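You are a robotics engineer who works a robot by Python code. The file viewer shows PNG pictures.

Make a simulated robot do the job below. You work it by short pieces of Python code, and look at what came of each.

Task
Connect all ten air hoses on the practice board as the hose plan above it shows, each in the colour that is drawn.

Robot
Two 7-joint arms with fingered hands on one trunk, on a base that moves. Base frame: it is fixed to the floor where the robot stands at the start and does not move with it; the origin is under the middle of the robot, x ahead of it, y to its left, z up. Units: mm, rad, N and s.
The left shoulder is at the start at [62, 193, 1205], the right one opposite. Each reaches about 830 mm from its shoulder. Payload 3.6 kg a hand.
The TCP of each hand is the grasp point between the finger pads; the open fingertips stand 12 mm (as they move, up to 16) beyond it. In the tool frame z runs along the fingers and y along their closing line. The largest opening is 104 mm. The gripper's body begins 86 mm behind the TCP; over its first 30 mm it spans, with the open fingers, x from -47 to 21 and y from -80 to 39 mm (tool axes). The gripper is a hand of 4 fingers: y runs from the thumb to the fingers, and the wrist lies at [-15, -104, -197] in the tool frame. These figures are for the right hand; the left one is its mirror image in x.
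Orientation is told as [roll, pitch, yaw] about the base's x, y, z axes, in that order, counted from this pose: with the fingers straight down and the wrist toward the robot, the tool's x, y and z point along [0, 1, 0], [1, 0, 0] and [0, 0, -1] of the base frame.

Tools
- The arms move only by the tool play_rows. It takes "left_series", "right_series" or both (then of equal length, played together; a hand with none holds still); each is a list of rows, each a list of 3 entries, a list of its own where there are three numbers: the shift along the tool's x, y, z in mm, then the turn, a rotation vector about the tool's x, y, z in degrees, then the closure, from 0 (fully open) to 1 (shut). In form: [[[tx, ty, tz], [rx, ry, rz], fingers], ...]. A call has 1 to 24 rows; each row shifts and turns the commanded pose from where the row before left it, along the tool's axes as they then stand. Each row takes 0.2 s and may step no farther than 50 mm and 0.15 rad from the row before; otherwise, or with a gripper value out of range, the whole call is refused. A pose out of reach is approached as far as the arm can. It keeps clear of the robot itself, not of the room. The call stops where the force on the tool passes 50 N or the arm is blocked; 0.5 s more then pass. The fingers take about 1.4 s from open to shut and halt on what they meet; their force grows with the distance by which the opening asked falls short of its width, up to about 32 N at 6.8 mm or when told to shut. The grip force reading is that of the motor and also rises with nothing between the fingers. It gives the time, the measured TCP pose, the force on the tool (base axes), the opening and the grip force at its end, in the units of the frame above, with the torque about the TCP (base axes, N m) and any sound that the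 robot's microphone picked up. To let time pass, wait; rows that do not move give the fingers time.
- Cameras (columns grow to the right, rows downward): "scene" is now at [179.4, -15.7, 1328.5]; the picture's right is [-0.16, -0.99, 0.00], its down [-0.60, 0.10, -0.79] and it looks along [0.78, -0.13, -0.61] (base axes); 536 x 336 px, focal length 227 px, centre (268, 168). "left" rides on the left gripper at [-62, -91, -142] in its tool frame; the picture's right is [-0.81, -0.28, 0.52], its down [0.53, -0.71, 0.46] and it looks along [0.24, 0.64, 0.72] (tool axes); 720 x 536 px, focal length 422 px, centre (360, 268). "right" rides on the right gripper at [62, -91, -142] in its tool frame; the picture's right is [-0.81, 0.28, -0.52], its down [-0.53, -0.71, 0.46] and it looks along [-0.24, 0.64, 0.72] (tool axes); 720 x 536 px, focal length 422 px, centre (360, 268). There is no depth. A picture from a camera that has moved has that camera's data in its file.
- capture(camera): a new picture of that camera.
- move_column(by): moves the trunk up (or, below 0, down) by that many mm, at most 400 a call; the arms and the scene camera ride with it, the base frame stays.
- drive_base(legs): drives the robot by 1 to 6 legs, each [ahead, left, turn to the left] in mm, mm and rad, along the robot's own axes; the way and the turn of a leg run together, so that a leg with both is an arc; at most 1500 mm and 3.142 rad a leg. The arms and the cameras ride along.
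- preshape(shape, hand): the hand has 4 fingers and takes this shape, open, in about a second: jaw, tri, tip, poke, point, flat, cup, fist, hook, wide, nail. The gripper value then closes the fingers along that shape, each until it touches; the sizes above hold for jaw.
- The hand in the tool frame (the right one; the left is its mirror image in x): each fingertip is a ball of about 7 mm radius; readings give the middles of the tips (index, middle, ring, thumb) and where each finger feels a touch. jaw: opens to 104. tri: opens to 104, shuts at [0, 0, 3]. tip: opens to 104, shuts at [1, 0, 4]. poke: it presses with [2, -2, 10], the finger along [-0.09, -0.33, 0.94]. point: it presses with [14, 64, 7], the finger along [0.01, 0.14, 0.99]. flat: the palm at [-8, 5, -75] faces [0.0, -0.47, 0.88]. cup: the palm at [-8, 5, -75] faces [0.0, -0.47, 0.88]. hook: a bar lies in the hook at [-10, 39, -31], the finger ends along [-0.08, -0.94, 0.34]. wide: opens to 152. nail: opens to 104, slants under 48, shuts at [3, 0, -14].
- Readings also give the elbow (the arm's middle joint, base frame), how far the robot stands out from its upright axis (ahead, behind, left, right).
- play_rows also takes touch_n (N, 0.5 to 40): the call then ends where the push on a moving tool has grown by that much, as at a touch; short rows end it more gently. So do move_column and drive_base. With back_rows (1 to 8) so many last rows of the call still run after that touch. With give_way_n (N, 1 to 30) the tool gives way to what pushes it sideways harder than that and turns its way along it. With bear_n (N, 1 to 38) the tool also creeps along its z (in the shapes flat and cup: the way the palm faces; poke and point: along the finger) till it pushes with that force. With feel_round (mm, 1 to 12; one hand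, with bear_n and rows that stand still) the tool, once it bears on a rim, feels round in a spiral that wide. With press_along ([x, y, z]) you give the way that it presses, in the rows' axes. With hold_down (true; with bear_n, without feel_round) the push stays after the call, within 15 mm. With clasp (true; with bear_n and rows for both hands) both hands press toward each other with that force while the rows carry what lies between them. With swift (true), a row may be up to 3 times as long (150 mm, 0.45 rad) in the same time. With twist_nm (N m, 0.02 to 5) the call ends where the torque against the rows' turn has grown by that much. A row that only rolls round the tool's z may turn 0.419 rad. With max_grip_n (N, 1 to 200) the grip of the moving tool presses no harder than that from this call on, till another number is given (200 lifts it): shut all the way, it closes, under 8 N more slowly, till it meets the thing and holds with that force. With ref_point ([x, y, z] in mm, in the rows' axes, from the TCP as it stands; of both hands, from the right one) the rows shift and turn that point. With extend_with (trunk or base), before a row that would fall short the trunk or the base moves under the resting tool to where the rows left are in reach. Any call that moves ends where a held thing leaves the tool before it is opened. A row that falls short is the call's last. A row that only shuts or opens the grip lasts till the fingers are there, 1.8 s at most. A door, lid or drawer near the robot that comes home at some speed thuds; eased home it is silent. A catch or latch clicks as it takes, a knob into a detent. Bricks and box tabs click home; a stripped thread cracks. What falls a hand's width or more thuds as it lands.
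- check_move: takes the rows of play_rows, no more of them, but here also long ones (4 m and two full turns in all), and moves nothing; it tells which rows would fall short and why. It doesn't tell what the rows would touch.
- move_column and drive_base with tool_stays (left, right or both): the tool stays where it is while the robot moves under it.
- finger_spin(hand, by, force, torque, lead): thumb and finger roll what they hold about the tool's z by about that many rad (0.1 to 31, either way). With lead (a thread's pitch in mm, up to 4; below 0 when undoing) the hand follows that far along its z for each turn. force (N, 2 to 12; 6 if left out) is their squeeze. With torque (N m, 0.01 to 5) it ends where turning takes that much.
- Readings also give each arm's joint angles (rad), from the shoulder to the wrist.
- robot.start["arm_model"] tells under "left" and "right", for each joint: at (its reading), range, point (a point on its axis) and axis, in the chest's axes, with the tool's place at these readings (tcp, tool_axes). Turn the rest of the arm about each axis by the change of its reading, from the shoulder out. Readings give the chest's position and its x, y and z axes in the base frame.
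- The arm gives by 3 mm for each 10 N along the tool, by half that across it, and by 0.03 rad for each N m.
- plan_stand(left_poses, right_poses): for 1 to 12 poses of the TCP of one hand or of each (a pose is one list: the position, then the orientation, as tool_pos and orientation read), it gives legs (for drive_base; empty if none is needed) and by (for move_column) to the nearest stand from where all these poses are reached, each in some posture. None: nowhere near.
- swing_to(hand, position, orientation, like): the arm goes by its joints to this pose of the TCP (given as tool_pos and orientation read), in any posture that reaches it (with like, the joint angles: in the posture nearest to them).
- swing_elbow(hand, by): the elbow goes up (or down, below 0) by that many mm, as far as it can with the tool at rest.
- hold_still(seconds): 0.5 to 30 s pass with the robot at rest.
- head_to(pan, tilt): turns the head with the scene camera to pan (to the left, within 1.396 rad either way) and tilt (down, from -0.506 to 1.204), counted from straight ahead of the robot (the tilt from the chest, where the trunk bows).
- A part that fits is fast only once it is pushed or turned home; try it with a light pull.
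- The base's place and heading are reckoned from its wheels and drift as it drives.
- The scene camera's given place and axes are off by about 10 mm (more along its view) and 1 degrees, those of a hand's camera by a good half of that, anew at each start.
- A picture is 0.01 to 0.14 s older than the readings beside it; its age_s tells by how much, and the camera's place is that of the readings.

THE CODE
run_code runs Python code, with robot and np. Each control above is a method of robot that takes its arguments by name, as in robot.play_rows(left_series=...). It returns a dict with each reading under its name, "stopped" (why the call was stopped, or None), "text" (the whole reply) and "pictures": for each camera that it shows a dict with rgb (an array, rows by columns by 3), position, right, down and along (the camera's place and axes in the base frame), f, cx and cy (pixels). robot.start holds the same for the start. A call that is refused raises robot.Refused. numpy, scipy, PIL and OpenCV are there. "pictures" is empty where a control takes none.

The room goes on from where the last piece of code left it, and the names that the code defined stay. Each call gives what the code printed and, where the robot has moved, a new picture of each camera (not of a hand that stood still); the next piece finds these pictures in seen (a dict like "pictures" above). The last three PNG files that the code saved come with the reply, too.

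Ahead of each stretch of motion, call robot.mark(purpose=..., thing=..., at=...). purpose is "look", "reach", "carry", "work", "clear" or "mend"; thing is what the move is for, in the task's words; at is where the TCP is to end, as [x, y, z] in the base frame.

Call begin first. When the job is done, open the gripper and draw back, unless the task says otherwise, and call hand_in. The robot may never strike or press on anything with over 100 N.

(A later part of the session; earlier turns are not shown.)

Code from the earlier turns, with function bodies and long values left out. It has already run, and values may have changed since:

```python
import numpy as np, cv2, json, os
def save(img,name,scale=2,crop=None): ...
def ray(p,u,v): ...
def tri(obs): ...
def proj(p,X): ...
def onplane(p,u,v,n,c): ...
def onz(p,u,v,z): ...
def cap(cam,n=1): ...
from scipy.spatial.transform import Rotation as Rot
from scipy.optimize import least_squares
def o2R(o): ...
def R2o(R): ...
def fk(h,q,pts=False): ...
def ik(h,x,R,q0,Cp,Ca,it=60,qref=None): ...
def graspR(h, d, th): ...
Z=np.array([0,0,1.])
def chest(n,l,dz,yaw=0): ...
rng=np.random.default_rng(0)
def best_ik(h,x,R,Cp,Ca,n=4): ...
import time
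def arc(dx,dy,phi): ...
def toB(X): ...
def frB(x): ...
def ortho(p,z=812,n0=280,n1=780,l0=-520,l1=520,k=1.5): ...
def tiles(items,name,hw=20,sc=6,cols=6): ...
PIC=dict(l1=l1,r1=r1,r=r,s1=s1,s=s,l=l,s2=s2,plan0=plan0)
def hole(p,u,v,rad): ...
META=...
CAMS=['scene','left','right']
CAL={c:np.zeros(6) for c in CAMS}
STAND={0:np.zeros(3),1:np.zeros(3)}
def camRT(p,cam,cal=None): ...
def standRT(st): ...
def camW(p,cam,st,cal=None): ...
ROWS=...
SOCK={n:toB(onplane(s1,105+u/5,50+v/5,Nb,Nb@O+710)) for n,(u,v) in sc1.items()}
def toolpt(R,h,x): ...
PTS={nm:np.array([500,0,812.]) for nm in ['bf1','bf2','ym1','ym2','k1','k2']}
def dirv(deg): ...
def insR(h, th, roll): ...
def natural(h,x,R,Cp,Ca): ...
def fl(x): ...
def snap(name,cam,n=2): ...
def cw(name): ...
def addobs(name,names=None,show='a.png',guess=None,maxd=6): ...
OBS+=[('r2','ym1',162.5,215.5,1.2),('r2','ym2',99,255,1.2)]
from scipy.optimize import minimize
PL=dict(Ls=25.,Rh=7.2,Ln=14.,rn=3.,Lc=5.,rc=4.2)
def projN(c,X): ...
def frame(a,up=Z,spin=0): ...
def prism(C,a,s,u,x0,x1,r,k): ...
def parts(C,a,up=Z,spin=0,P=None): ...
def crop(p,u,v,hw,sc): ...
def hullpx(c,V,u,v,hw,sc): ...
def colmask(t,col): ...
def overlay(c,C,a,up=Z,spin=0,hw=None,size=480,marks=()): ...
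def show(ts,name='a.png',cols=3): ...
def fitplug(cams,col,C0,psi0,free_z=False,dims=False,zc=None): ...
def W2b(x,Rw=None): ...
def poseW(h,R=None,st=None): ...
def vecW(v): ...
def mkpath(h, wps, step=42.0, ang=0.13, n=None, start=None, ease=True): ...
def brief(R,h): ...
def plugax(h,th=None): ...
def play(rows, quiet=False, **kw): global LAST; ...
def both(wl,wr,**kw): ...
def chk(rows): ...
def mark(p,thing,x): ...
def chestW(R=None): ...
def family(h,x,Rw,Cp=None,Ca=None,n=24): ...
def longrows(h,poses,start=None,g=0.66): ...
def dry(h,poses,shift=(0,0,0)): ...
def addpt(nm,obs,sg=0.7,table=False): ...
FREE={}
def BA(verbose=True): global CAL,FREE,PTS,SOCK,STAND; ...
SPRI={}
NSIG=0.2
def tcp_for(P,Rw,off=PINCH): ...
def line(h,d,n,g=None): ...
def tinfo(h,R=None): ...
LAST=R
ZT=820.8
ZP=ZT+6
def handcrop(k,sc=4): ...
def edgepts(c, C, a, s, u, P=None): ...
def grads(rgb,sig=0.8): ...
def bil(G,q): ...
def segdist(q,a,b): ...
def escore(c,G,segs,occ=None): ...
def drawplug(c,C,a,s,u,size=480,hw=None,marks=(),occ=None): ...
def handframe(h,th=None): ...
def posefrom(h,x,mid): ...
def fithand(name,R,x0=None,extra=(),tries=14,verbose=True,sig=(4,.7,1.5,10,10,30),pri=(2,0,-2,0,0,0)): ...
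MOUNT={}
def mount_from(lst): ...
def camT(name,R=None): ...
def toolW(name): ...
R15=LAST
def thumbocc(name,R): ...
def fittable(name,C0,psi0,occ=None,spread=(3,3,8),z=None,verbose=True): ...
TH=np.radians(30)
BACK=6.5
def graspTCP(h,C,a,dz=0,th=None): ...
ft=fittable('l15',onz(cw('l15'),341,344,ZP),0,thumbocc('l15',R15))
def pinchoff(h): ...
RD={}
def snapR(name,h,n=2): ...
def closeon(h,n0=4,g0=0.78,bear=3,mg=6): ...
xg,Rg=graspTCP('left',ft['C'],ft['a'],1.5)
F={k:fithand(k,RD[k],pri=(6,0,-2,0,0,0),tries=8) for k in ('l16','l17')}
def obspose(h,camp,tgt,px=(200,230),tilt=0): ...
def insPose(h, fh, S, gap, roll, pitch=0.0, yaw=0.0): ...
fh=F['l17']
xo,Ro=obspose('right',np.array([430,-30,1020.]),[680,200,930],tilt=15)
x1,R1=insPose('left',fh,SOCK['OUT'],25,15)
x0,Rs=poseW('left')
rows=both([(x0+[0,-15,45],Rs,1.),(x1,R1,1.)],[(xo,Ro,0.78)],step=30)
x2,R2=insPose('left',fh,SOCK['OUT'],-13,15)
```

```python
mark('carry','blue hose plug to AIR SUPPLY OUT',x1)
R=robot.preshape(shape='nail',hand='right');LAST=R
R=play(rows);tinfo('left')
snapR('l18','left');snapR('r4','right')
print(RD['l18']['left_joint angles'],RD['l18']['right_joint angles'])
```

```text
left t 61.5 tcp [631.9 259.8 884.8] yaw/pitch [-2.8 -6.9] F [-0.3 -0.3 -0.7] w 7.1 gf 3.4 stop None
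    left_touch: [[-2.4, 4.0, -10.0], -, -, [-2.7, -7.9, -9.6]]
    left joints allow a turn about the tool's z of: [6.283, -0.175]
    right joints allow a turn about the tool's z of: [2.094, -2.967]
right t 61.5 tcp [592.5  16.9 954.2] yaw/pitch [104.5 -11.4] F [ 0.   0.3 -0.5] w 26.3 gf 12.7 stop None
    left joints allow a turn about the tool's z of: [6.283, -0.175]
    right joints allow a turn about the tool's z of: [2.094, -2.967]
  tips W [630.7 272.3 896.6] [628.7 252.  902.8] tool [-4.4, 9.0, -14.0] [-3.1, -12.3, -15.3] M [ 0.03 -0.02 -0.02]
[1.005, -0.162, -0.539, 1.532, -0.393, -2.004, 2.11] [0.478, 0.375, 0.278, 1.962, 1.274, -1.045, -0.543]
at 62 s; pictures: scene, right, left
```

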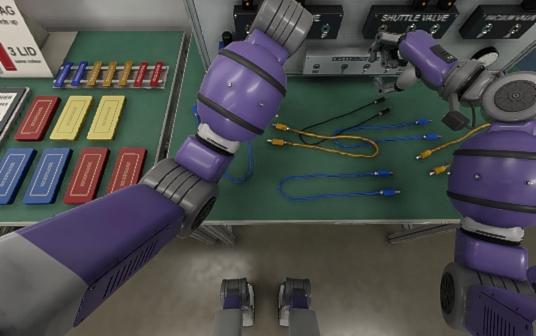

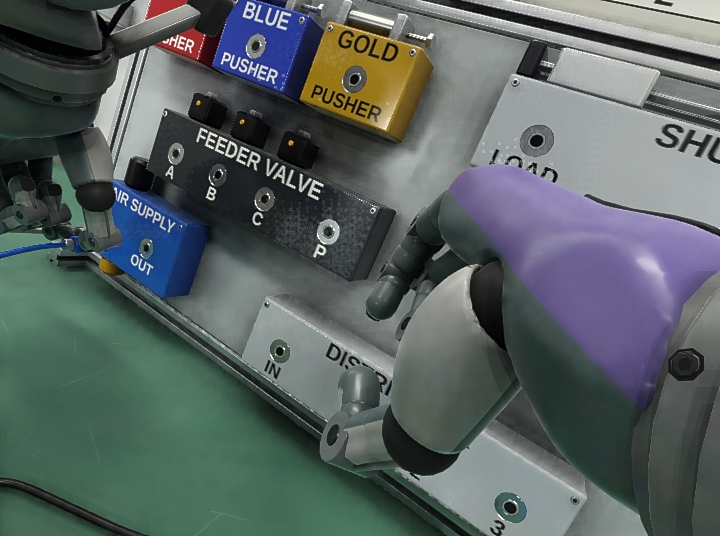

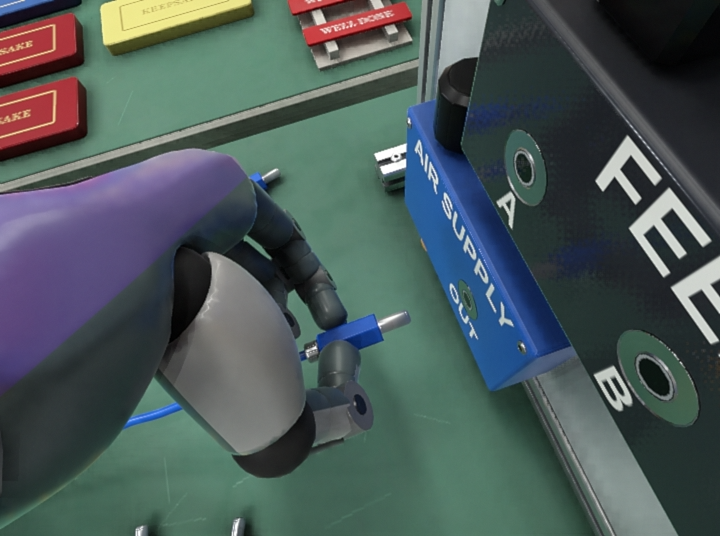

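```python
a=addobs('l18',['fA','fB','OUT'],guess=dict(fA=(524,168),fB=(656,378),OUT=(467.5,299)))+addobs('r4',['OUT','fA','fB','fC','fP','IN','d3','BLUE','GOLD','LOAD'],guess=dict(OUT=(146,248),fA=(176,153),fB=(218,175),fC=(265,199),fP=(329,232),IN=(280,351),d3=(510,507),BLUE=(256,45),GOLD=(353,79),LOAD=(537,141)))
tiles([(o[0]+' '+o[1],PIC[o[0]],o[2],o[3]) for o in a],'a.png',hw=28,sc=4,cols=7)
for o in a: print(o[:2],(np.array(o[2:4])-proj(cw(o[0]),SOCK[o[1]])).round(1))
save(PIC['r4']['rgb'],'b.png',9,(40,190,180,290));save(PIC['l18']['rgb'],'c.png',6,(290,250,510,380))
```

```text
('l18', 'fA') [0.4 3.9]
('l18', 'fB') [-2.5  5.8]
('l18', 'OUT') [-0.6  1.9]
('r4', 'OUT') [0.1 0.3]
('r4', 'fA') [-0.6 -0.3]
('r4', 'fB') [-0.5 -0.3]
('r4', 'fC') [-1.2 -0.5]
('r4', 'fP') [-1.5 -0.6]
('r4', 'IN') [-1.1 -0.2]
('r4', 'd3') [-1.2  1.1]
('r4', 'BLUE') [-1.4  0.7]
('r4', 'GOLD') [-1.9  0.3]
('r4', 'LOAD') [-1.7 -0. ]
at 62 s; pictures: a.png, b.png, c.png
```

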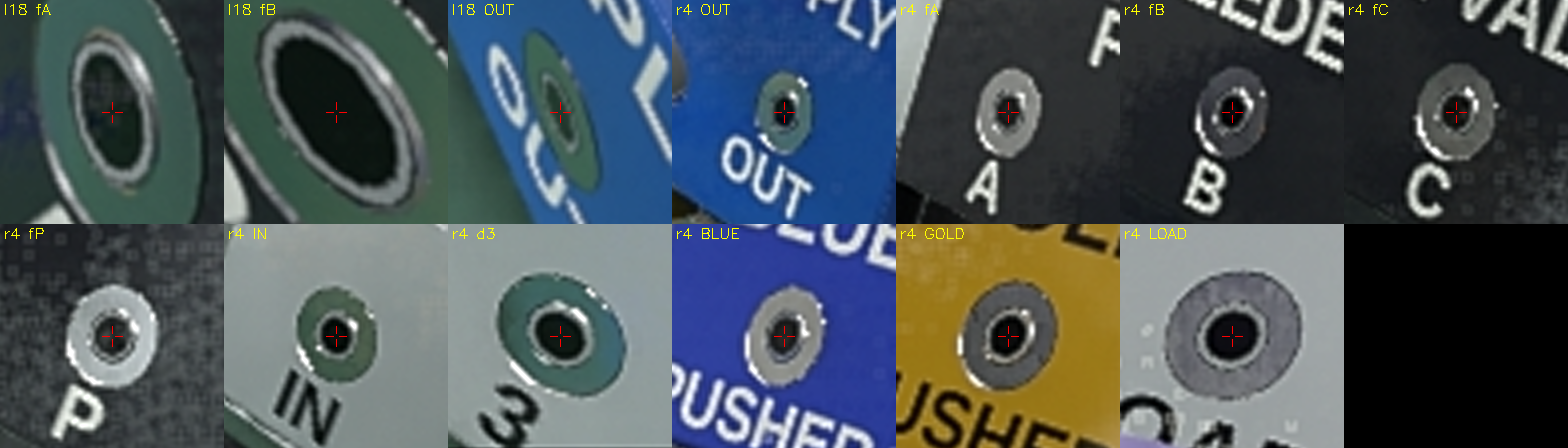

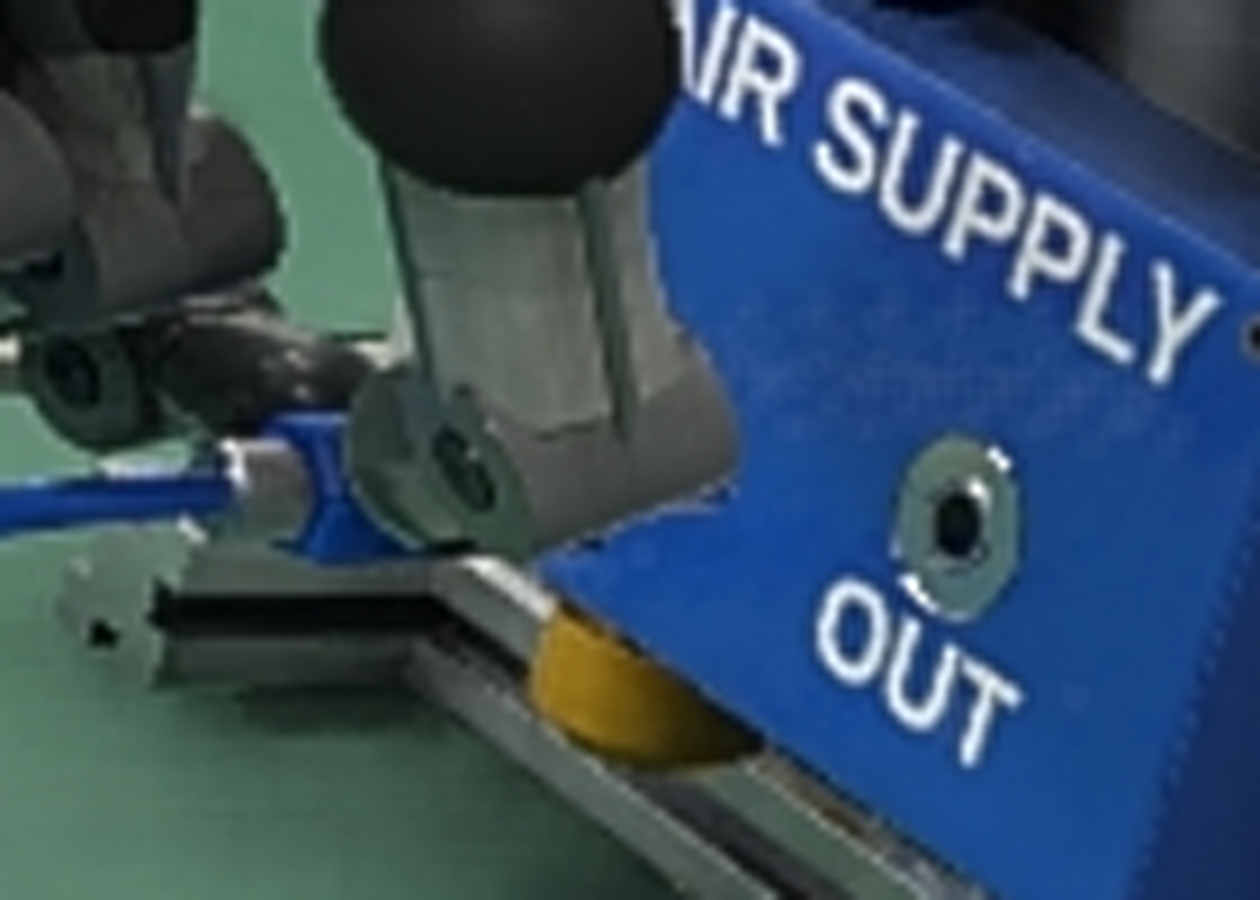

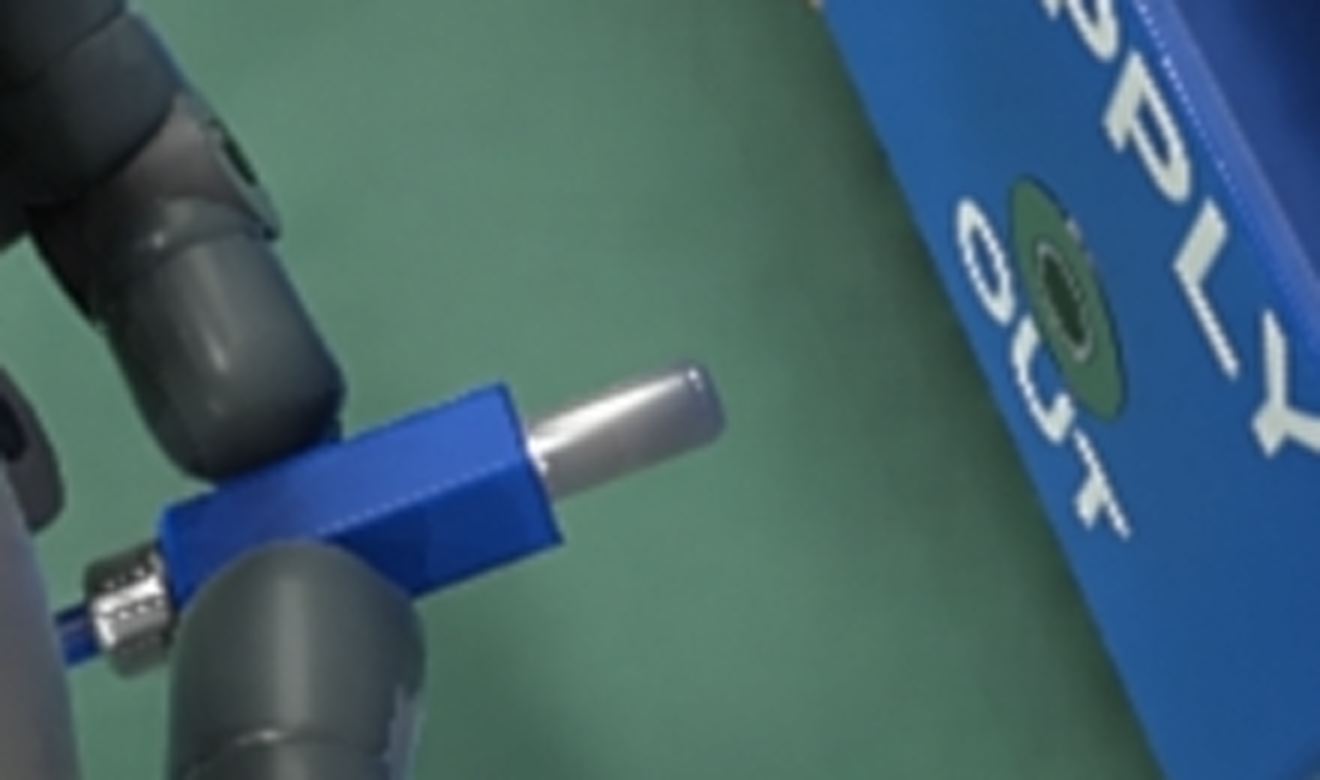

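```python
OBS+=[o[:5] if o[1]!='fA' or o[0]!='l18' else (o[0],o[1],o[2]+.3,o[3]-.5,1.0) for o in a]
OBS+=[('l13','screw',*hole(PIC['l13'],*(proj(cw('l13'),FREE['screw'])+[-3.5,4.4]),3.3),0.7),('l15','screw',*hole(PIC['l15'],*(proj(cw('l15'),FREE['screw'])+[1,5.4]),3.3),0.7),('l18','screw',409.5,122,1.0)]
for k in ('l13','l15'): OBS.append((k,'bolt',*hole(PIC[k],*proj(cw(k),FREE['bolt']),2.1),0.7))
def BA(verbose=True):
    global CAL,STAND,SOCK,PTS,FREE
    sn=list(SOCK);pn=list(PTS);fn=list(FREE);sts=sorted(STAND);ALL={**SOCK,**PTS,**FREE};an=sn+pn+fn;ix={n:i for i,n in enumerate(an)}
    used=sorted({o[0] for o in OBS});G={k:[o for o in OBS if o[0]==k] for k in used}
    x0=np.concatenate([CAL[c] for c in CAMS]+[STAND[k] for k in sts]+[ALL[n] for n in an]+[np.zeros(6*len(used))])
    def unpack(x):
        i=18;cal={c:x[6*j:6*j+6] for j,c in enumerate(CAMS)}
        st={k:x[i+3*j:i+3*j+3] for j,k in enumerate(sts)};i+=3*len(sts)
        return cal,st,x[i:i+3*len(an)].reshape(-1,3),x[i+3*len(an):].reshape(-1,6)
    G={k:(np.array([ix[o[1]] for o in g]),np.array([o[2:4] for o in g]),np.array([o[4] for o in g])[:,None]) for k,g in G.items()}
    RC={k:camRT(PIC[k],None,np.zeros(6)) for k in used}
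    def res(x):
        cal,st,P,nu=unpack(x);r=[];dR={c:Rot.from_rotvec(cal[c][:3]).as_matrix() for c in CAMS};SR={k:standRT(st[k]) for k in sts}
        for j,k in enumerate(used):
            cm,sk=META[k];Rc,t=RC[k];t=t+Rc@cal[cm][3:];Rm,tm=SR[sk];d=(P[G[k][0]]-(Rm@t+tm)-nu[j,3:])@(Rm@Rc@dR[cm]);d=d-np.cross(nu[j,:3],d);p=PIC[k]
            r.append(((np.array([p['cx'],p['cy']])+p['f']*d[:,:2]/d[:,2:]-G[k][1])/G[k][2]).ravel())
        for h,X,u,v in FTT:
            Rm,tm=MOUNT[h];d=(Rm@dR[h]).T@(X-tm-Rm@cal[h][3:])
            r.append([(360+FH*d[0]/d[2]-u)/2.5,(268+FH*d[1]/d[2]-v)/2.5])
        r.append((nu/[.002,.002,.002,.7,.7,.7]).ravel())
        for c in CAMS:
            k=1 if c=='scene' else .55;r+=[cal[c][:3]/(0.012*k),cal[c][3:]/(7*k)]
        for k in sts: r.append((st[k]-SPRI.get(k,0))/(np.array([.01,.01,.05]) if k==1 else np.array([40,40,.05])))
        for row in ROWS.values():
            zs=P[[ix[n] for n in row],2];r.append((zs-zs.mean())/0.05)
        ns=P[:len(sn),0];r.append((ns-ns.mean())/NSIG)
        zs=P[len(sn):len(sn)+len(pn),2];r.append((zs-ZP)/0.7)
        return np.concatenate(r)
    so=least_squares(res,x0,x_scale='jac',loss='soft_l1',f_scale=2,max_nfev=15)
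    cal,st,P,nu=unpack(so.x);CAL={c:v.copy() for c,v in cal.items()};STAND={k:v.copy() for k,v in st.items()}
    SOCK={n:P[ix[n]].copy() for n in sn};PTS={n:P[ix[n]].copy() for n in pn};FREE={n:P[ix[n]].copy() for n in fn}
    if verbose:
        i=0
        for k in used:
            m=len(G[k][0]);rr=so.fun[i:i+2*m].reshape(-1,2)*G[k][2];i+=2*m;print(k,np.sqrt((rr**2).sum(1).mean()).round(2),end='; ')
        print();print('FT',so.fun[i:i+2*len(FTT)]*2.5,'nu rms',np.sqrt((nu**2).mean(0))*[57,57,57,1,1,1])
        sd=np.sqrt(np.diag(np.linalg.pinv(so.jac.T@so.jac)))
        for j,c in enumerate(CAMS):print(c,np.degrees(CAL[c][:3]),CAL[c][3:],'sd',np.degrees(sd[6*j:6*j+3]),sd[6*j+3:6*j+6])
        print({k:(v*[1,1,57.3]).round(2) for k,v in STAND.items()},'table plug z',np.mean([v[2] for v in PTS.values()]).round(1),'face n',np.mean([v[0] for v in SOCK.values()]).round(1))
    return so
FH=PIC['l18']['f'];print(FH)
S0=robot.start
FTT=[('right',np.array(S0['right_fingertips'][i]),u,v) for i,u,v in [(0,375.8,256.7),(1,401.2,273.7)]]+[('left',np.array(S0['left_fingertips'][i]),u,v) for i,u,v in [(0,330.8,249.2),(1,305.8,267.2),(2,275.8,277.2)]]
NSIG=0.05
so=BA()
for n,v in SOCK.items():print(n,v.round(1),end='; ')
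fh=fithand('l18',RD['l18'],x0=F['l17']['x'],pri=(6,0,-4,0,5,0),tries=6)
x1,R1=insPose('left',fh,SOCK['OUT'],8,35)
rows=dict(left=mkpath('left',[(x1,R1,1.)],start=toolW('l18'),ang=0.1));chk(rows)
```

```text
422.4
l 1.11; l1 0.32; l13 0.31; l15 0.09; l18 0.49; l2 0.64; l3 0.3; plan0 0.3; r 0.44; r1 0.55; r2 0.33; r4 0.18; s 0.63; s1 0.41; s2 0.32; 
FT [ 1.4   1.99  0.5  -0.19  0.09  0.37  0.24 -0.43  0.6   1.59] nu rms [0.03 0.02 0.03 0.19 0.16 0.21]
scene [0.29 0.36 0.24] [ 2.95  0.87 -4.22] sd [0.15 0.17 0.11] [1.94 1.84 1.35]
left [-0.03  0.   -0.34] [ 3.54 -1.2  -4.38] sd [0.13 0.13 0.14] [0.8  0.65 0.85]
right [ 0.26 -0.25  0.1 ] [ 3.68 -3.82 -9.66] sd [0.15 0.13 0.1 ] [0.99 0.85 1.04]
{0: array([  1.98, -10.9 ,  -0.96]), 1: array([0.  , 0.  , 0.01]), 2: array([ 0.31, -2.42, -0.25])} table plug z 826.8 face n 685.8
RED [ 685.8  304.9 1080.5]; BLUE [ 685.8  214.6 1080.6]; GOLD [ 685.8  124.3 1080.5]; LOAD [ 685.8   -1.1 1080.5]; LASER [ 685.8 -181.1 1080.6]; GRIP [ 685.8 -321.1 1080.6]; fA [685.8 259.5 980. ]; fB [685.8 209.6 980. ]; fC [685.8 159.3 980. ]; fP [685.8  99.2 980. ]; sP [685.8 -21.3 980. ]; sA [685.8 -81.5 980. ]; sB [ 685.8 -131.4  980. ]; vP [ 685.8 -241.5  980. ]; vA [ 685.8 -301.7  980. ]; OUT [685.8 259.8 892.9]; IN [685.8  99.2 882.8]; d1 [685.8  29.  882.8]; d2 [685.8 -26.1 882.8]; d3 [685.8 -81.3 882.8];    l18 -561.7 along,left,up,yaw,pitch,spin [ 6.3 -0.1 -5.1 -3.  13.9  4.3]
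   l18 -557.8 along,left,up,yaw,pitch,spin [ 6.1  0.  -5.7 -1.1 11.4 -0.1]
   l18 -529.2 along,left,up,yaw,pitch,spin [ 5.1 -0.7 -4.4  4.9  2.7  3.2]
check: every row is in reach
left fingertips at the last pose, as now bent (base frame): [[1004.0, -52.0, 893.0], [994.0, -30.0, 929.0], [981.0, -19.0, 933.0], [992.0, -65.0, 906.0]]
at 62 s; pictures: scene
```

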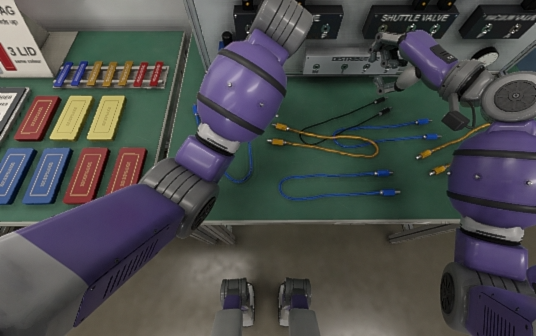

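```python
fh=fithand('l18',RD['l18'],x0=F['l17']['x'],pri=(6,0,-4,0,5,0),sig=(4,.5,1.5,1.,10,30),tries=6)
x1,R1=insPose('left',fh,SOCK['OUT'],9,35)
R=play(dict(left=mkpath('left',[(x1,R1,1.)],start=toolW('l18'),ang=0.1)));tinfo('left');print(R['left_joint angles'])
snapR('l19','left');snapR('r5','right',4)
show([crop(PIC['r5'],*proj(cw('r5'),SOCK['OUT']-[22,0,0]),45,8),crop(PIC['l19'],*proj(cw('l19'),SOCK['OUT']-[22,0,0]),90,4)])
```

```text
l18 -561.2 along,left,up,yaw,pitch,spin [ 5.8 -0.3 -4.8 -0.   9.4  3.7]
   l18 -559.3 along,left,up,yaw,pitch,spin [ 6.   0.4 -6.1 -0.2 10.4  3.7]
   l18 -554.8 along,left,up,yaw,pitch,spin [ 6.  -0.1 -5.5 -0.3 10.  -0.2]
left t 63.0 tcp [647.7 254.8 884.7] yaw/pitch [-5.  -7.8] F [0.2 0.1 0.2] w 7.1 gf 2.8 stop None
    left_touch: [[-0.8, 4.0, -9.6], -, -, [-2.9, -7.1, -11.3]]
    left joints allow a turn about the tool's z of: [6.283, -0.873]
  tips W [646.8 270.6 891.5] [645.3 253.6 904.4] tool [-4.4, 9.0, -14.0] [-3.1, -12.3, -15.3] M [-0.   -0.01 -0.03]
[1.049, -0.01, -0.476, 1.571, 0.087, -1.902, 2.271]
at 64 s; pictures: scene, right, left, a.png
```

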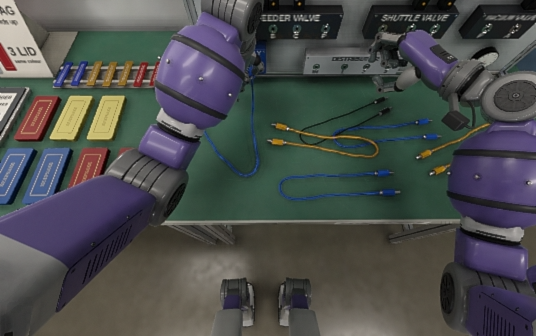

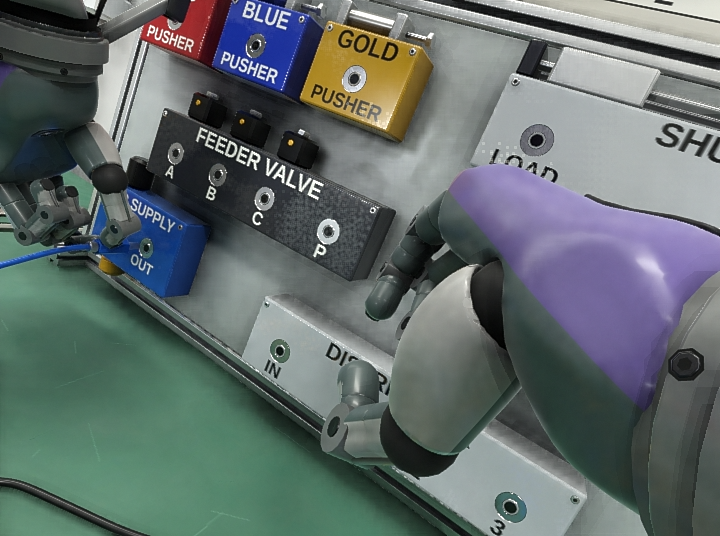

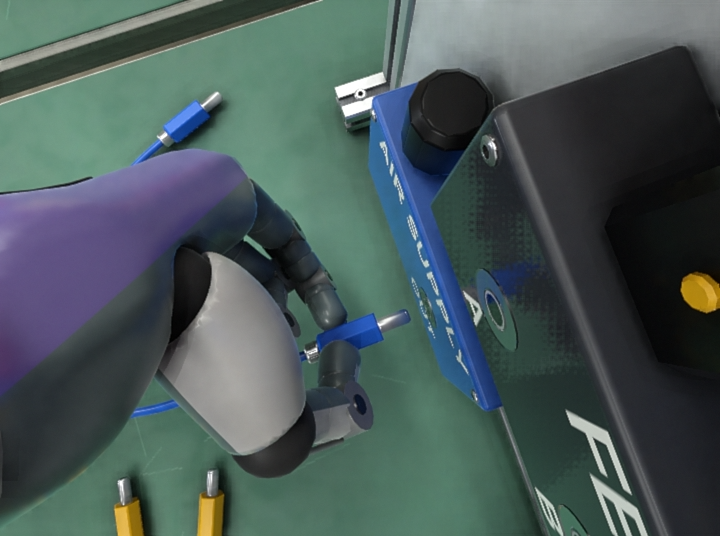

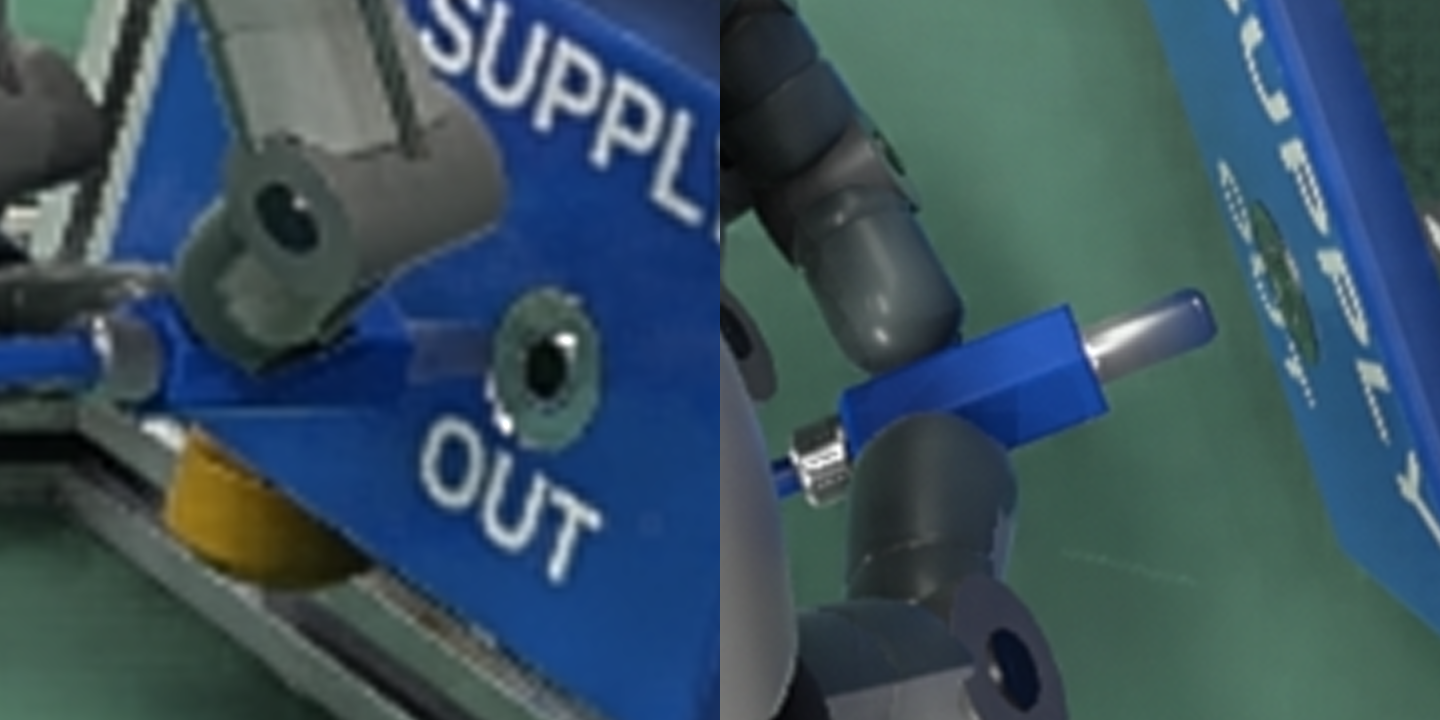

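```python
def ringscore(c,G,S,rads,sh,occ=None):
    an=np.arange(48)*2*np.pi/48;tot=0
    for r_,w in rads:
        Q=projN(c,S+r_*np.c_[0*an,np.cos(an),np.sin(an)])+sh;T=np.roll(Q,-1,0)-np.roll(Q,1,0);L=np.linalg.norm(T,axis=1);Nn=np.c_[-T[:,1],T[:,0]]/L[:,None]
        g=np.linalg.norm(bil(G[0],Q)*Nn[:,:1]+bil(G[1],Q)*Nn[:,1:],axis=1);tot+=w*np.sqrt(np.minimum(g,12)+1).sum()
    return tot
c=cw('r4');G=grads(c['rgb'],0.7)
for n in ('d3','LOAD','IN'):
    o=[o for o in OBS if o[0]=='r4' and o[1]==n][0];sh=np.array(o[2:4])-proj(c,SOCK[n])
    rr=np.arange(2,12,.25);sc_=np.array([ringscore(c,G,SOCK[n],[(r_,1)],sh) for r_ in rr]);print(n,[(r_,int(s_)) for r_,s_,a,b in zip(rr[1:-1],sc_[1:-1],sc_[:-2],sc_[2:]) if s_>a and s_>b])
```

```text
d3 [(np.float64(4.75), 167), (np.float64(8.75), 172), (np.float64(11.5), 66)]
LOAD [(np.float64(4.5), 162), (np.float64(5.25), 98), (np.float64(8.0), 104)]
IN [(np.float64(5.0), 162), (np.float64(8.5), 173), (np.float64(9.25), 169)]
at 64 s; pictures: none, as the robot has not moved
```

```python
RINGS=[(9.0,1.),(4.7,.6),(3.6,.4)]
def shiftcam(c,S,sh):
    d=(S-c['position'])@c['along'];return dict(c,position=c['position']-(c['right']*sh[0]+c['down']*sh[1])*d/c['f'])
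def camfix(name,sock,rng_px=7,near=None):
    c=cw(name);S=SOCK[sock];G=grads(c['rgb'],0.8);d=(S-c['position'])@c['along'];sp=1.2*c['f']/d+.7
    f=lambda sh:-ringscore(c,G,S,RINGS,sh)+1.5*(sh@sh)/sp**2
    g=np.arange(-rng_px,rng_px+.1,.7);b=min((f(np.array([x,y])),x,y) for x in g for y in g)
    sh=minimize(f,b[1:],method='Nelder-Mead',options=dict(initial_simplex=np.array(b[1:])+np.array([[0,0],[.4,0],[0,.4]]),xatol=.03)).x
    return shiftcam(c,S,sh),sh
def axisview(c,S,ps=None,k=11,x0=-56,x1=14,w=14):
    ax=np.array([1.,0,0]);e=np.cross(ax,S-c['position']);e/=np.linalg.norm(e)
    if abs(e[2])>abs(e[1]): e=e*np.sign(e[2])
    else: e=e*np.sign(e[1])
    xx,yy=np.meshgrid(np.arange(x0,x1,1/k),np.arange(w,-w,-1/k));Q=projN(c,S+xx[...,None]*ax+yy[...,None]*e)
    im=cv2.remap(np.ascontiguousarray(c['rgb']),(Q[...,0]-.5).astype(np.float32),(Q[...,1]-.5).astype(np.float32),cv2.INTER_CUBIC)
    im=(255*(im/255.)**0.75).astype(np.uint8)
    nn=np.cross(ax,e)
    def T(X):
        o=c['position'];d=X-o;P=o+d*((S-o)@nn)/(d@nn)-S;return (int((P@ax-x0)*k*16),int((w-P@e)*k*16))
    for x in range(x0,1,4):
        for y in (-3,0,3): cv2.circle(im,(int((x-x0)*k),int((w-y)*k)),1,(255,255,0),-1)
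    an=np.arange(24)*np.pi/12
    for t in an: cv2.circle(im,T(S+9*np.array([0,np.cos(t),np.sin(t)])),14,(0,255,255),-1,cv2.LINE_AA,4)
    if ps is not None:
        for A,Bp,_,_ in edgepts(c,*ps): cv2.line(im,T(A),T(Bp),(255,0,0),1,cv2.LINE_AA,4)
    cv2.putText(im,'up = %s'%np.round(e,2),(4,14),0,.45,(255,255,255),1);return im
def align(hname,oname,sock,x0,tries=6,gap=None):
    h=META[hname][0];S=SOCK[sock];R=RD[hname];c,sh=camfix(hname,sock);cT=camT(hname)
    Rw=np.array([c['right'],c['down'],c['along']]).T@np.array([cT['right'],cT['down'],cT['along']]);xw=c['position']-Rw@cT['position']
    f=np.array(R[h+'_fingertips']);mid=(f[0]+f[3])/2;occ=thumbocc(hname,R)[:1]
    G=[grads(c['rgb'],1.8),grads(c['rgb'],.8)];o=None
    if oname:
        o,sho=camfix(oname,sock,4);Go=[grads(o['rgb'],1.1),grads(o['rgb'],.6)];ko=o['f']/((S-o['position'])@o['along'])
        tW=xw+Rw@f[3];jW=xw+Rw@(f[3]+[0,-17,-5]);mW=xw+Rw@(f[3]+[0,-25,-35])
        occo=[(proj(o,tW),proj(o,jW),7.5*ko),(proj(o,jW+Rw@[5,0,0]),proj(o,jW-Rw@[5,0,0]),8.5*ko),(proj(o,jW),proj(o,mW),9*ko)]
    ray_=(xw+Rw@mid-c['position']);ray_/=np.linalg.norm(ray_)
    def P(x):
        C,a,s_,u=posefrom(h,x[:6],mid);return xw+Rw@C,Rw@a,Rw@s_,Rw@u
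    pri=np.array([6,0,-4,0,5,0,0]);sig=np.array([4,.6,2,3,10,30,1.5])
    def Po(x):
        p=P(x);return (p[0]+ray_*x[6],)+p[1:]
    def cost(x,lv=1):
        v=-escore(c,G[lv],edgepts(c,*P(x)),occ)*(1.5,1)[lv]+4*(((x-pri)/sig)**2).sum()
        if o is not None: v-=3*escore(o,Go[lv],edgepts(o,*Po(x)),occo)
        return v
    base=np.r_[x0[:6],0];scl=np.array([1,.6,1,4,4,8.,1]);res=[]
    cand=sorted([(cost(x,0),i,x) for i,x in enumerate(np.vstack([base,base+rng.normal(size=(250,7))*[1,.4,1,3,4,6,1.2]]))])
    for _,_,x in cand[:tries]:
        for lv,st in ((0,1),(1,.5),(1,.3)):
            x=minimize(cost,x,args=(lv,),method='Nelder-Mead',options=dict(initial_simplex=np.vstack([x,x+st*np.diag(scl)]),xatol=.05,fatol=.1,maxfev=220)).x
        res.append((cost(x),x))
    res.sort(key=lambda r:r[0]);L=PL['Ls']/2+PL['Ln']
    print('ring shifts',sh.round(1),sho.round(1) if oname else '')
    for cc,x in res[:3]:
        p=Po(x);print('  ',round(cc),x.round(1),'tip-S',(p[0]+p[1]*L-S).round(1),'yaw,pitch',np.degrees([np.arctan2(p[1][1],p[1][0]),np.arcsin(p[1][2])]).round(1))
    x=res[0][1];p=Po(x)
    ims=[axisview(c,S),axisview(c,S,P(x))]+([axisview(o,S),axisview(o,S,p)] if oname else []);show(ims,cols=2)
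    tipW=p[0]+p[1]*L;xw2=xw+ray_*x[6]
    return dict(x=x,tipW=tipW,aW=p[1],pose=(xw2,Rw),tip=Rw.T@(tipW-xw2),a=Rw.T@p[1],c=c,o=o)
t=time.time();al=align('l19','r5','OUT',fh['x']);print(time.time()-t)
```

```text
ring shifts [-3.4  1.6] [-0.   1.4]
   -1082 [ 5.5 -0.9 -3.4 -0.7 11.9  4.  -0.2] tip-S [-6.6  0.6  3.3] yaw,pitch [1.3 2.2]
   -1069 [ 5.1 -0.5 -3.8 -1.5 12.1  5.  -0.5] tip-S [-7.2  0.5  3.4] yaw,pitch [0.7 2.8]
   -1069 [ 5.  -0.6 -3.8 -1.3 12.2  5.6 -0.4] tip-S [-7.2  0.6  3.3] yaw,pitch [1.  2.8]
21.03782057762146
at 64 s; pictures: a.png
```

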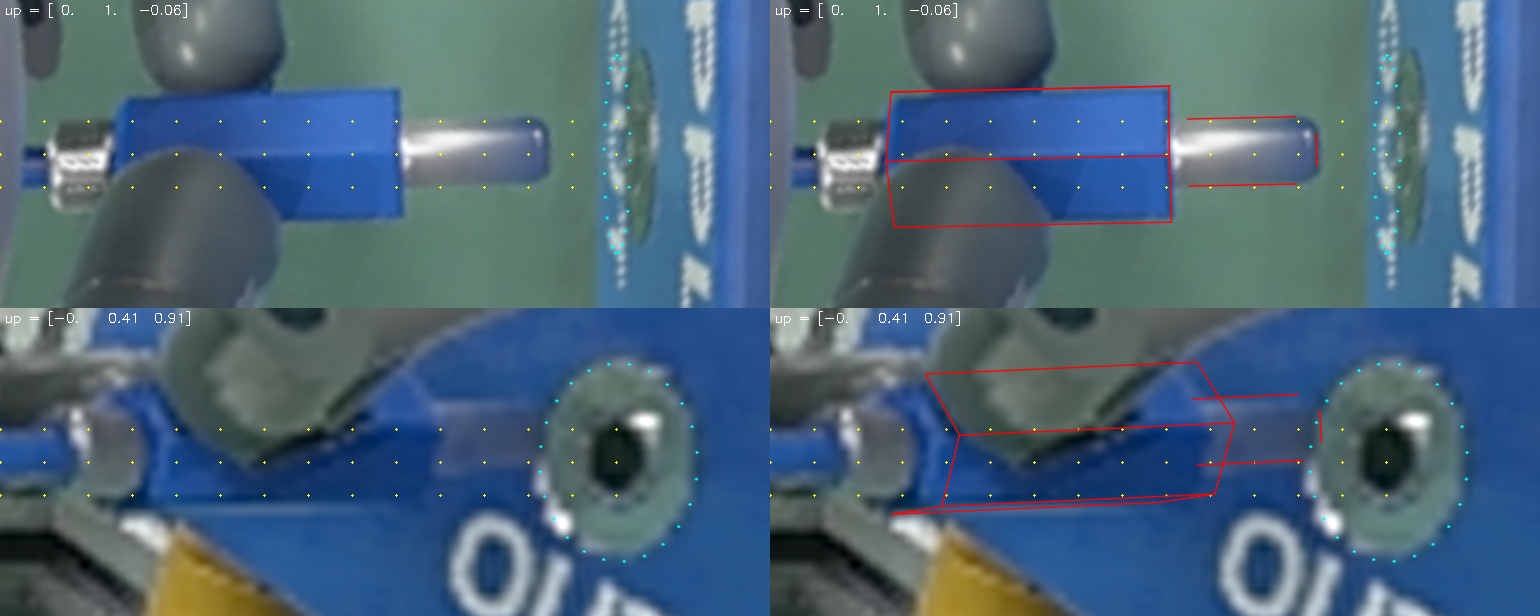

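```python
NF=np.mean([v[0] for v in SOCK.values()])
def faceview(c,l0=-400,l1=400,z0=830,z1=1200,k=2.,n=None):
    ll,zz=np.meshgrid(np.arange(l1,l0,-1/k),np.arange(z1,z0,-1/k));Q=projN(c,np.stack([ll*0+(NF if n is None else n),ll,zz],-1))
    im=cv2.remap(np.ascontiguousarray(c['rgb']),(Q[...,0]-.5).astype(np.float32),(Q[...,1]-.5).astype(np.float32),cv2.INTER_CUBIC)
    st=50 if k<3 else 10
    for a in range(int(np.ceil(l0/st))*st,int(l1),st):
        x=int((l1-a)*k);cv2.line(im,(x,0),(x,8),(255,255,0),1);cv2.putText(im,str(a),(x-12,22),0,0.4,(255,255,0),1)
    for a in range(int(np.ceil(z0/st))*st,int(z1),st):
        y=int((z1-a)*k);cv2.line(im,(0,y),(8,y),(255,255,0),1);cv2.putText(im,str(a),(10,y+4),0,0.4,(255,255,0),1)
    return im
show([faceview(cw('s1'))],'a.png');show([faceview(cw('r4'),50,370,930,1160,4.)],'b.png')
x,Rw=toolW('l19');print('cam',x+Rw@MOUNT['left'][1])
x,Rw=toolW('l18');cc=x+Rw@MOUNT['left'][1];print(cc)
c=cw('r4');im=crop(c,200,40,60,8);Rc=Rw@MOUNT['left'][0]
for dx in (-12,12):
  for dy in (-12,12):
    for dz in (-22,0):
        q=(proj(c,cc+Rc@[dx,dy,dz])-[140,-20])*8;cv2.circle(im,tuple(map(int,q)),4,(255,0,0) if dz==0 else (255,255,0),-1)
show([im],'c.png')
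```

```text
cam [ 657.74  270.08 1063.6 ]
[ 633.85  212.32 1057.  ]
at 64 s; pictures: a.png, b.png, c.png
```

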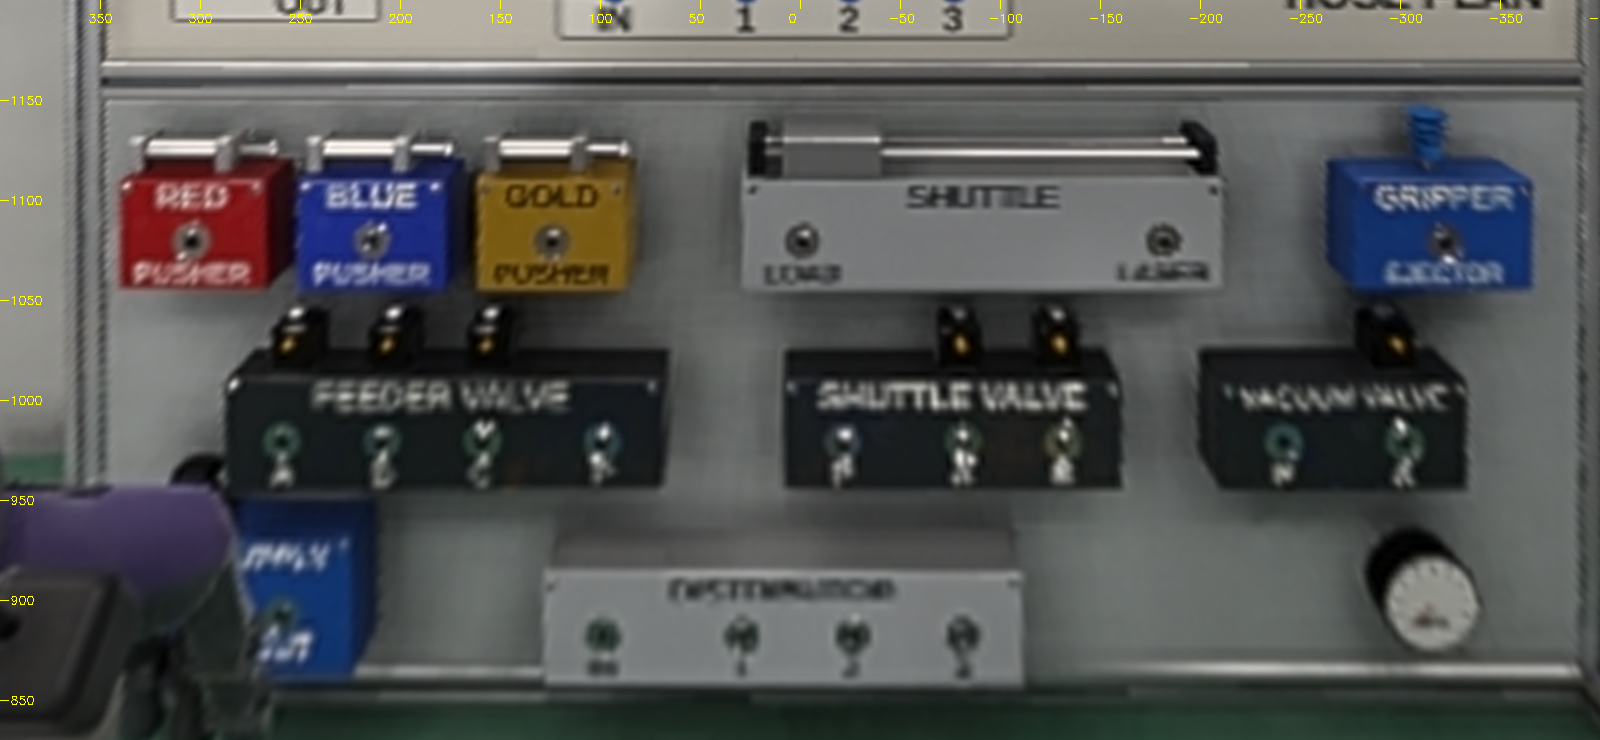

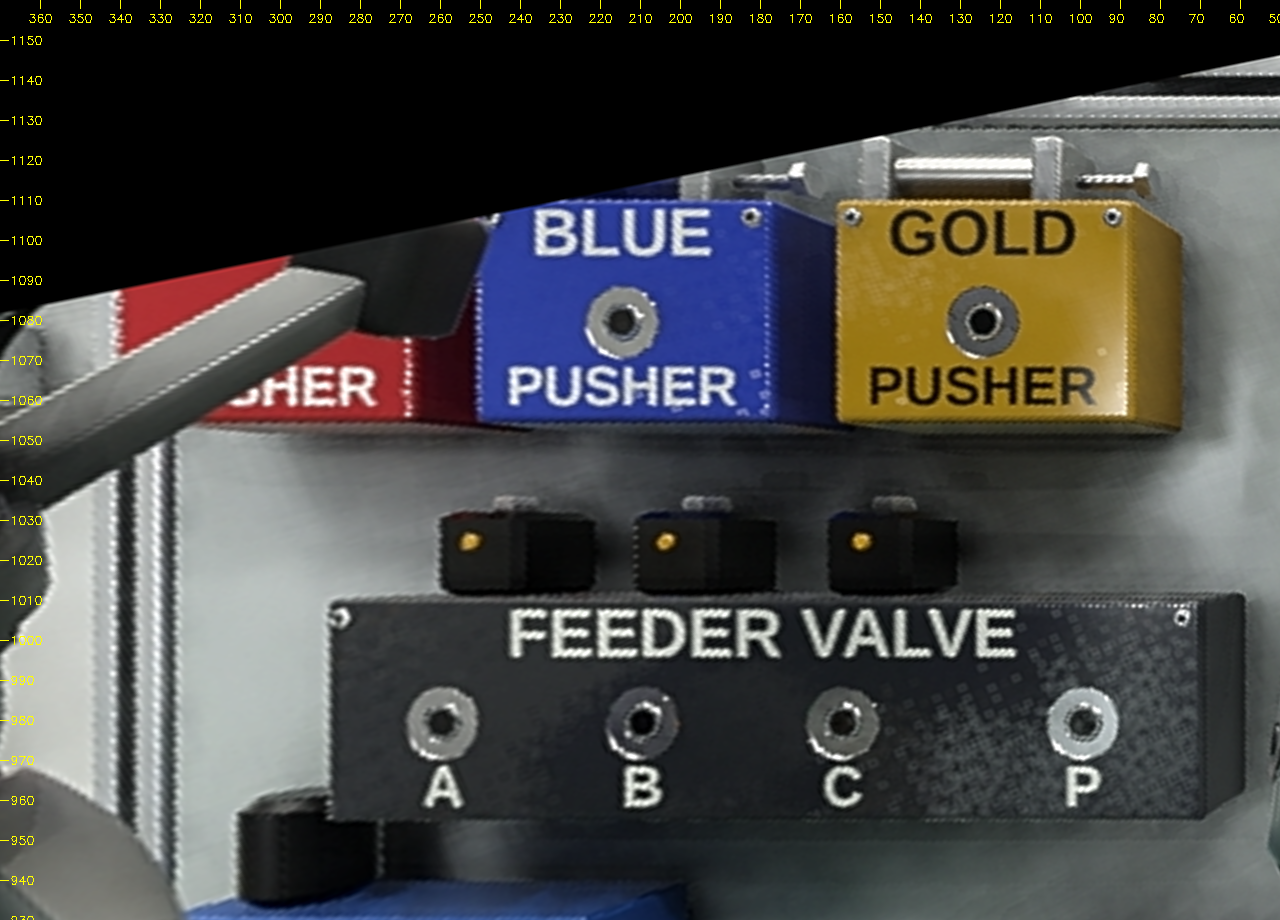

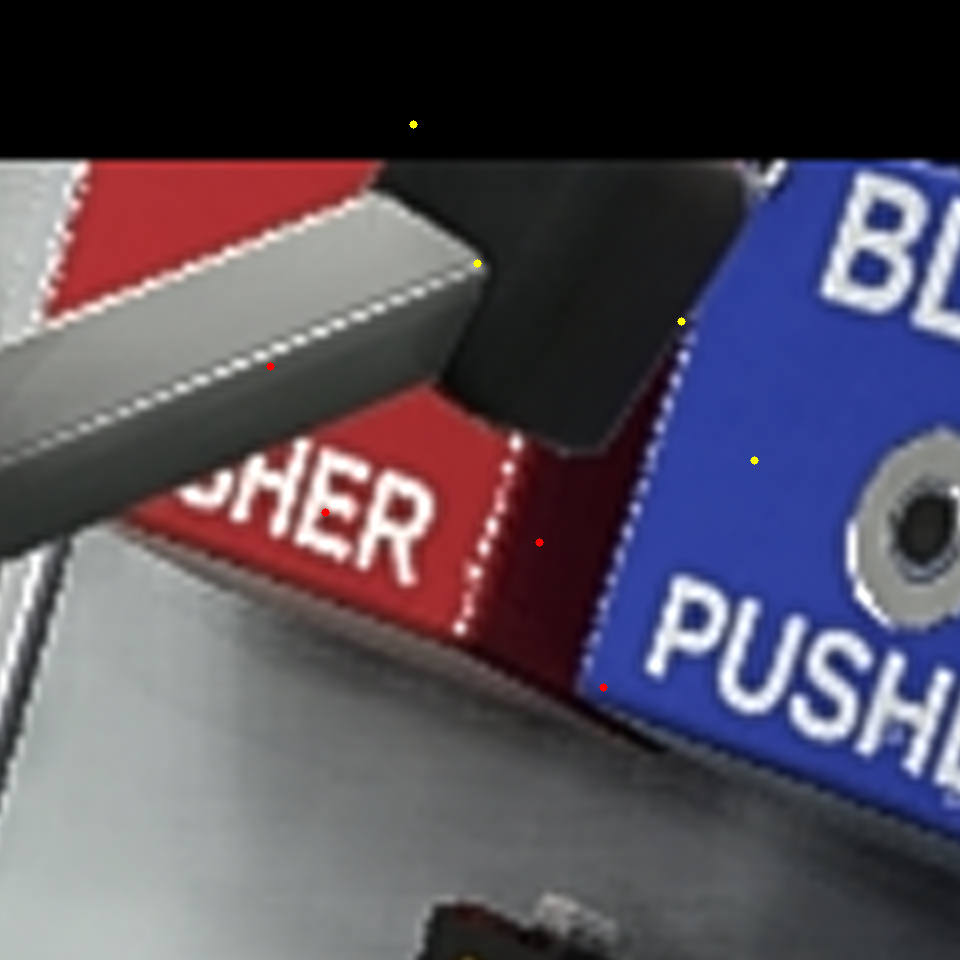

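```python
def leanrot(h,Rw,deg):
    # rotation (bench frame) about the closing line that increases the hand's lean
    a=Rw@plugax(h);z=Rw[:,2];ax=np.cross(z,a);ax/=np.linalg.norm(ax);return Rot.from_rotvec(ax*np.radians(deg)).as_matrix()
def camfront(h,x,Rw):
    Rc=Rw@MOUNT[h][0];cc=x+Rw@MOUNT[h][1];V=np.array([cc+Rc@[a,b,c_] for a in(-12,12) for b in(-11,11) for c_ in(-32,-10)]);return V[:,0].max().round(1),V.mean(0)[1:].round(0)
S=SOCK['OUT'];xw,Rw=al['pose'];tipW=S+[-8.6,-0.4,1.9];tipT=Rw.T@(tipW-xw)
RA=leanrot('left',Rw,8)@Rot.from_rotvec(np.radians([0,1.,-1.3])).as_matrix()@Rw;xA=S+[-2.5,0,0]-RA@tipT
print(camfront('left',xw,Rw),camfront('left',xA+[15.5,0,0],RA))
mark('work','blue hose plug into AIR SUPPLY OUT',xA+[15,0,0])
R=play(dict(left=mkpath('left',[(xA,RA,1.)],start=(xw,Rw),n=3)));snapR('l20','left');snapR('r6','right',4)
c=shiftcam(cw('l20'),S,[0,0]);o=cw('r6');show([axisview(c,S),axisview(o,S)],cols=2)
```

```text
(np.float64(674.1), array([ 268., 1085.])) (np.float64(677.4), array([ 267., 1080.]))
left t 64.4 tcp [656.4 253.1 879.4] yaw/pitch [-2.1 -2.3] F [ 0.6  0.2 -0.6] w 7.1 gf 2.7 stop None
    left_touch: [[-0.9, 4.7, -9.9], -, -, [-2.8, -7.1, -11.0]]
    left joints allow a turn about the tool's z of: [6.283, -0.873]
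at 64 s; pictures: scene, left, a.png
```

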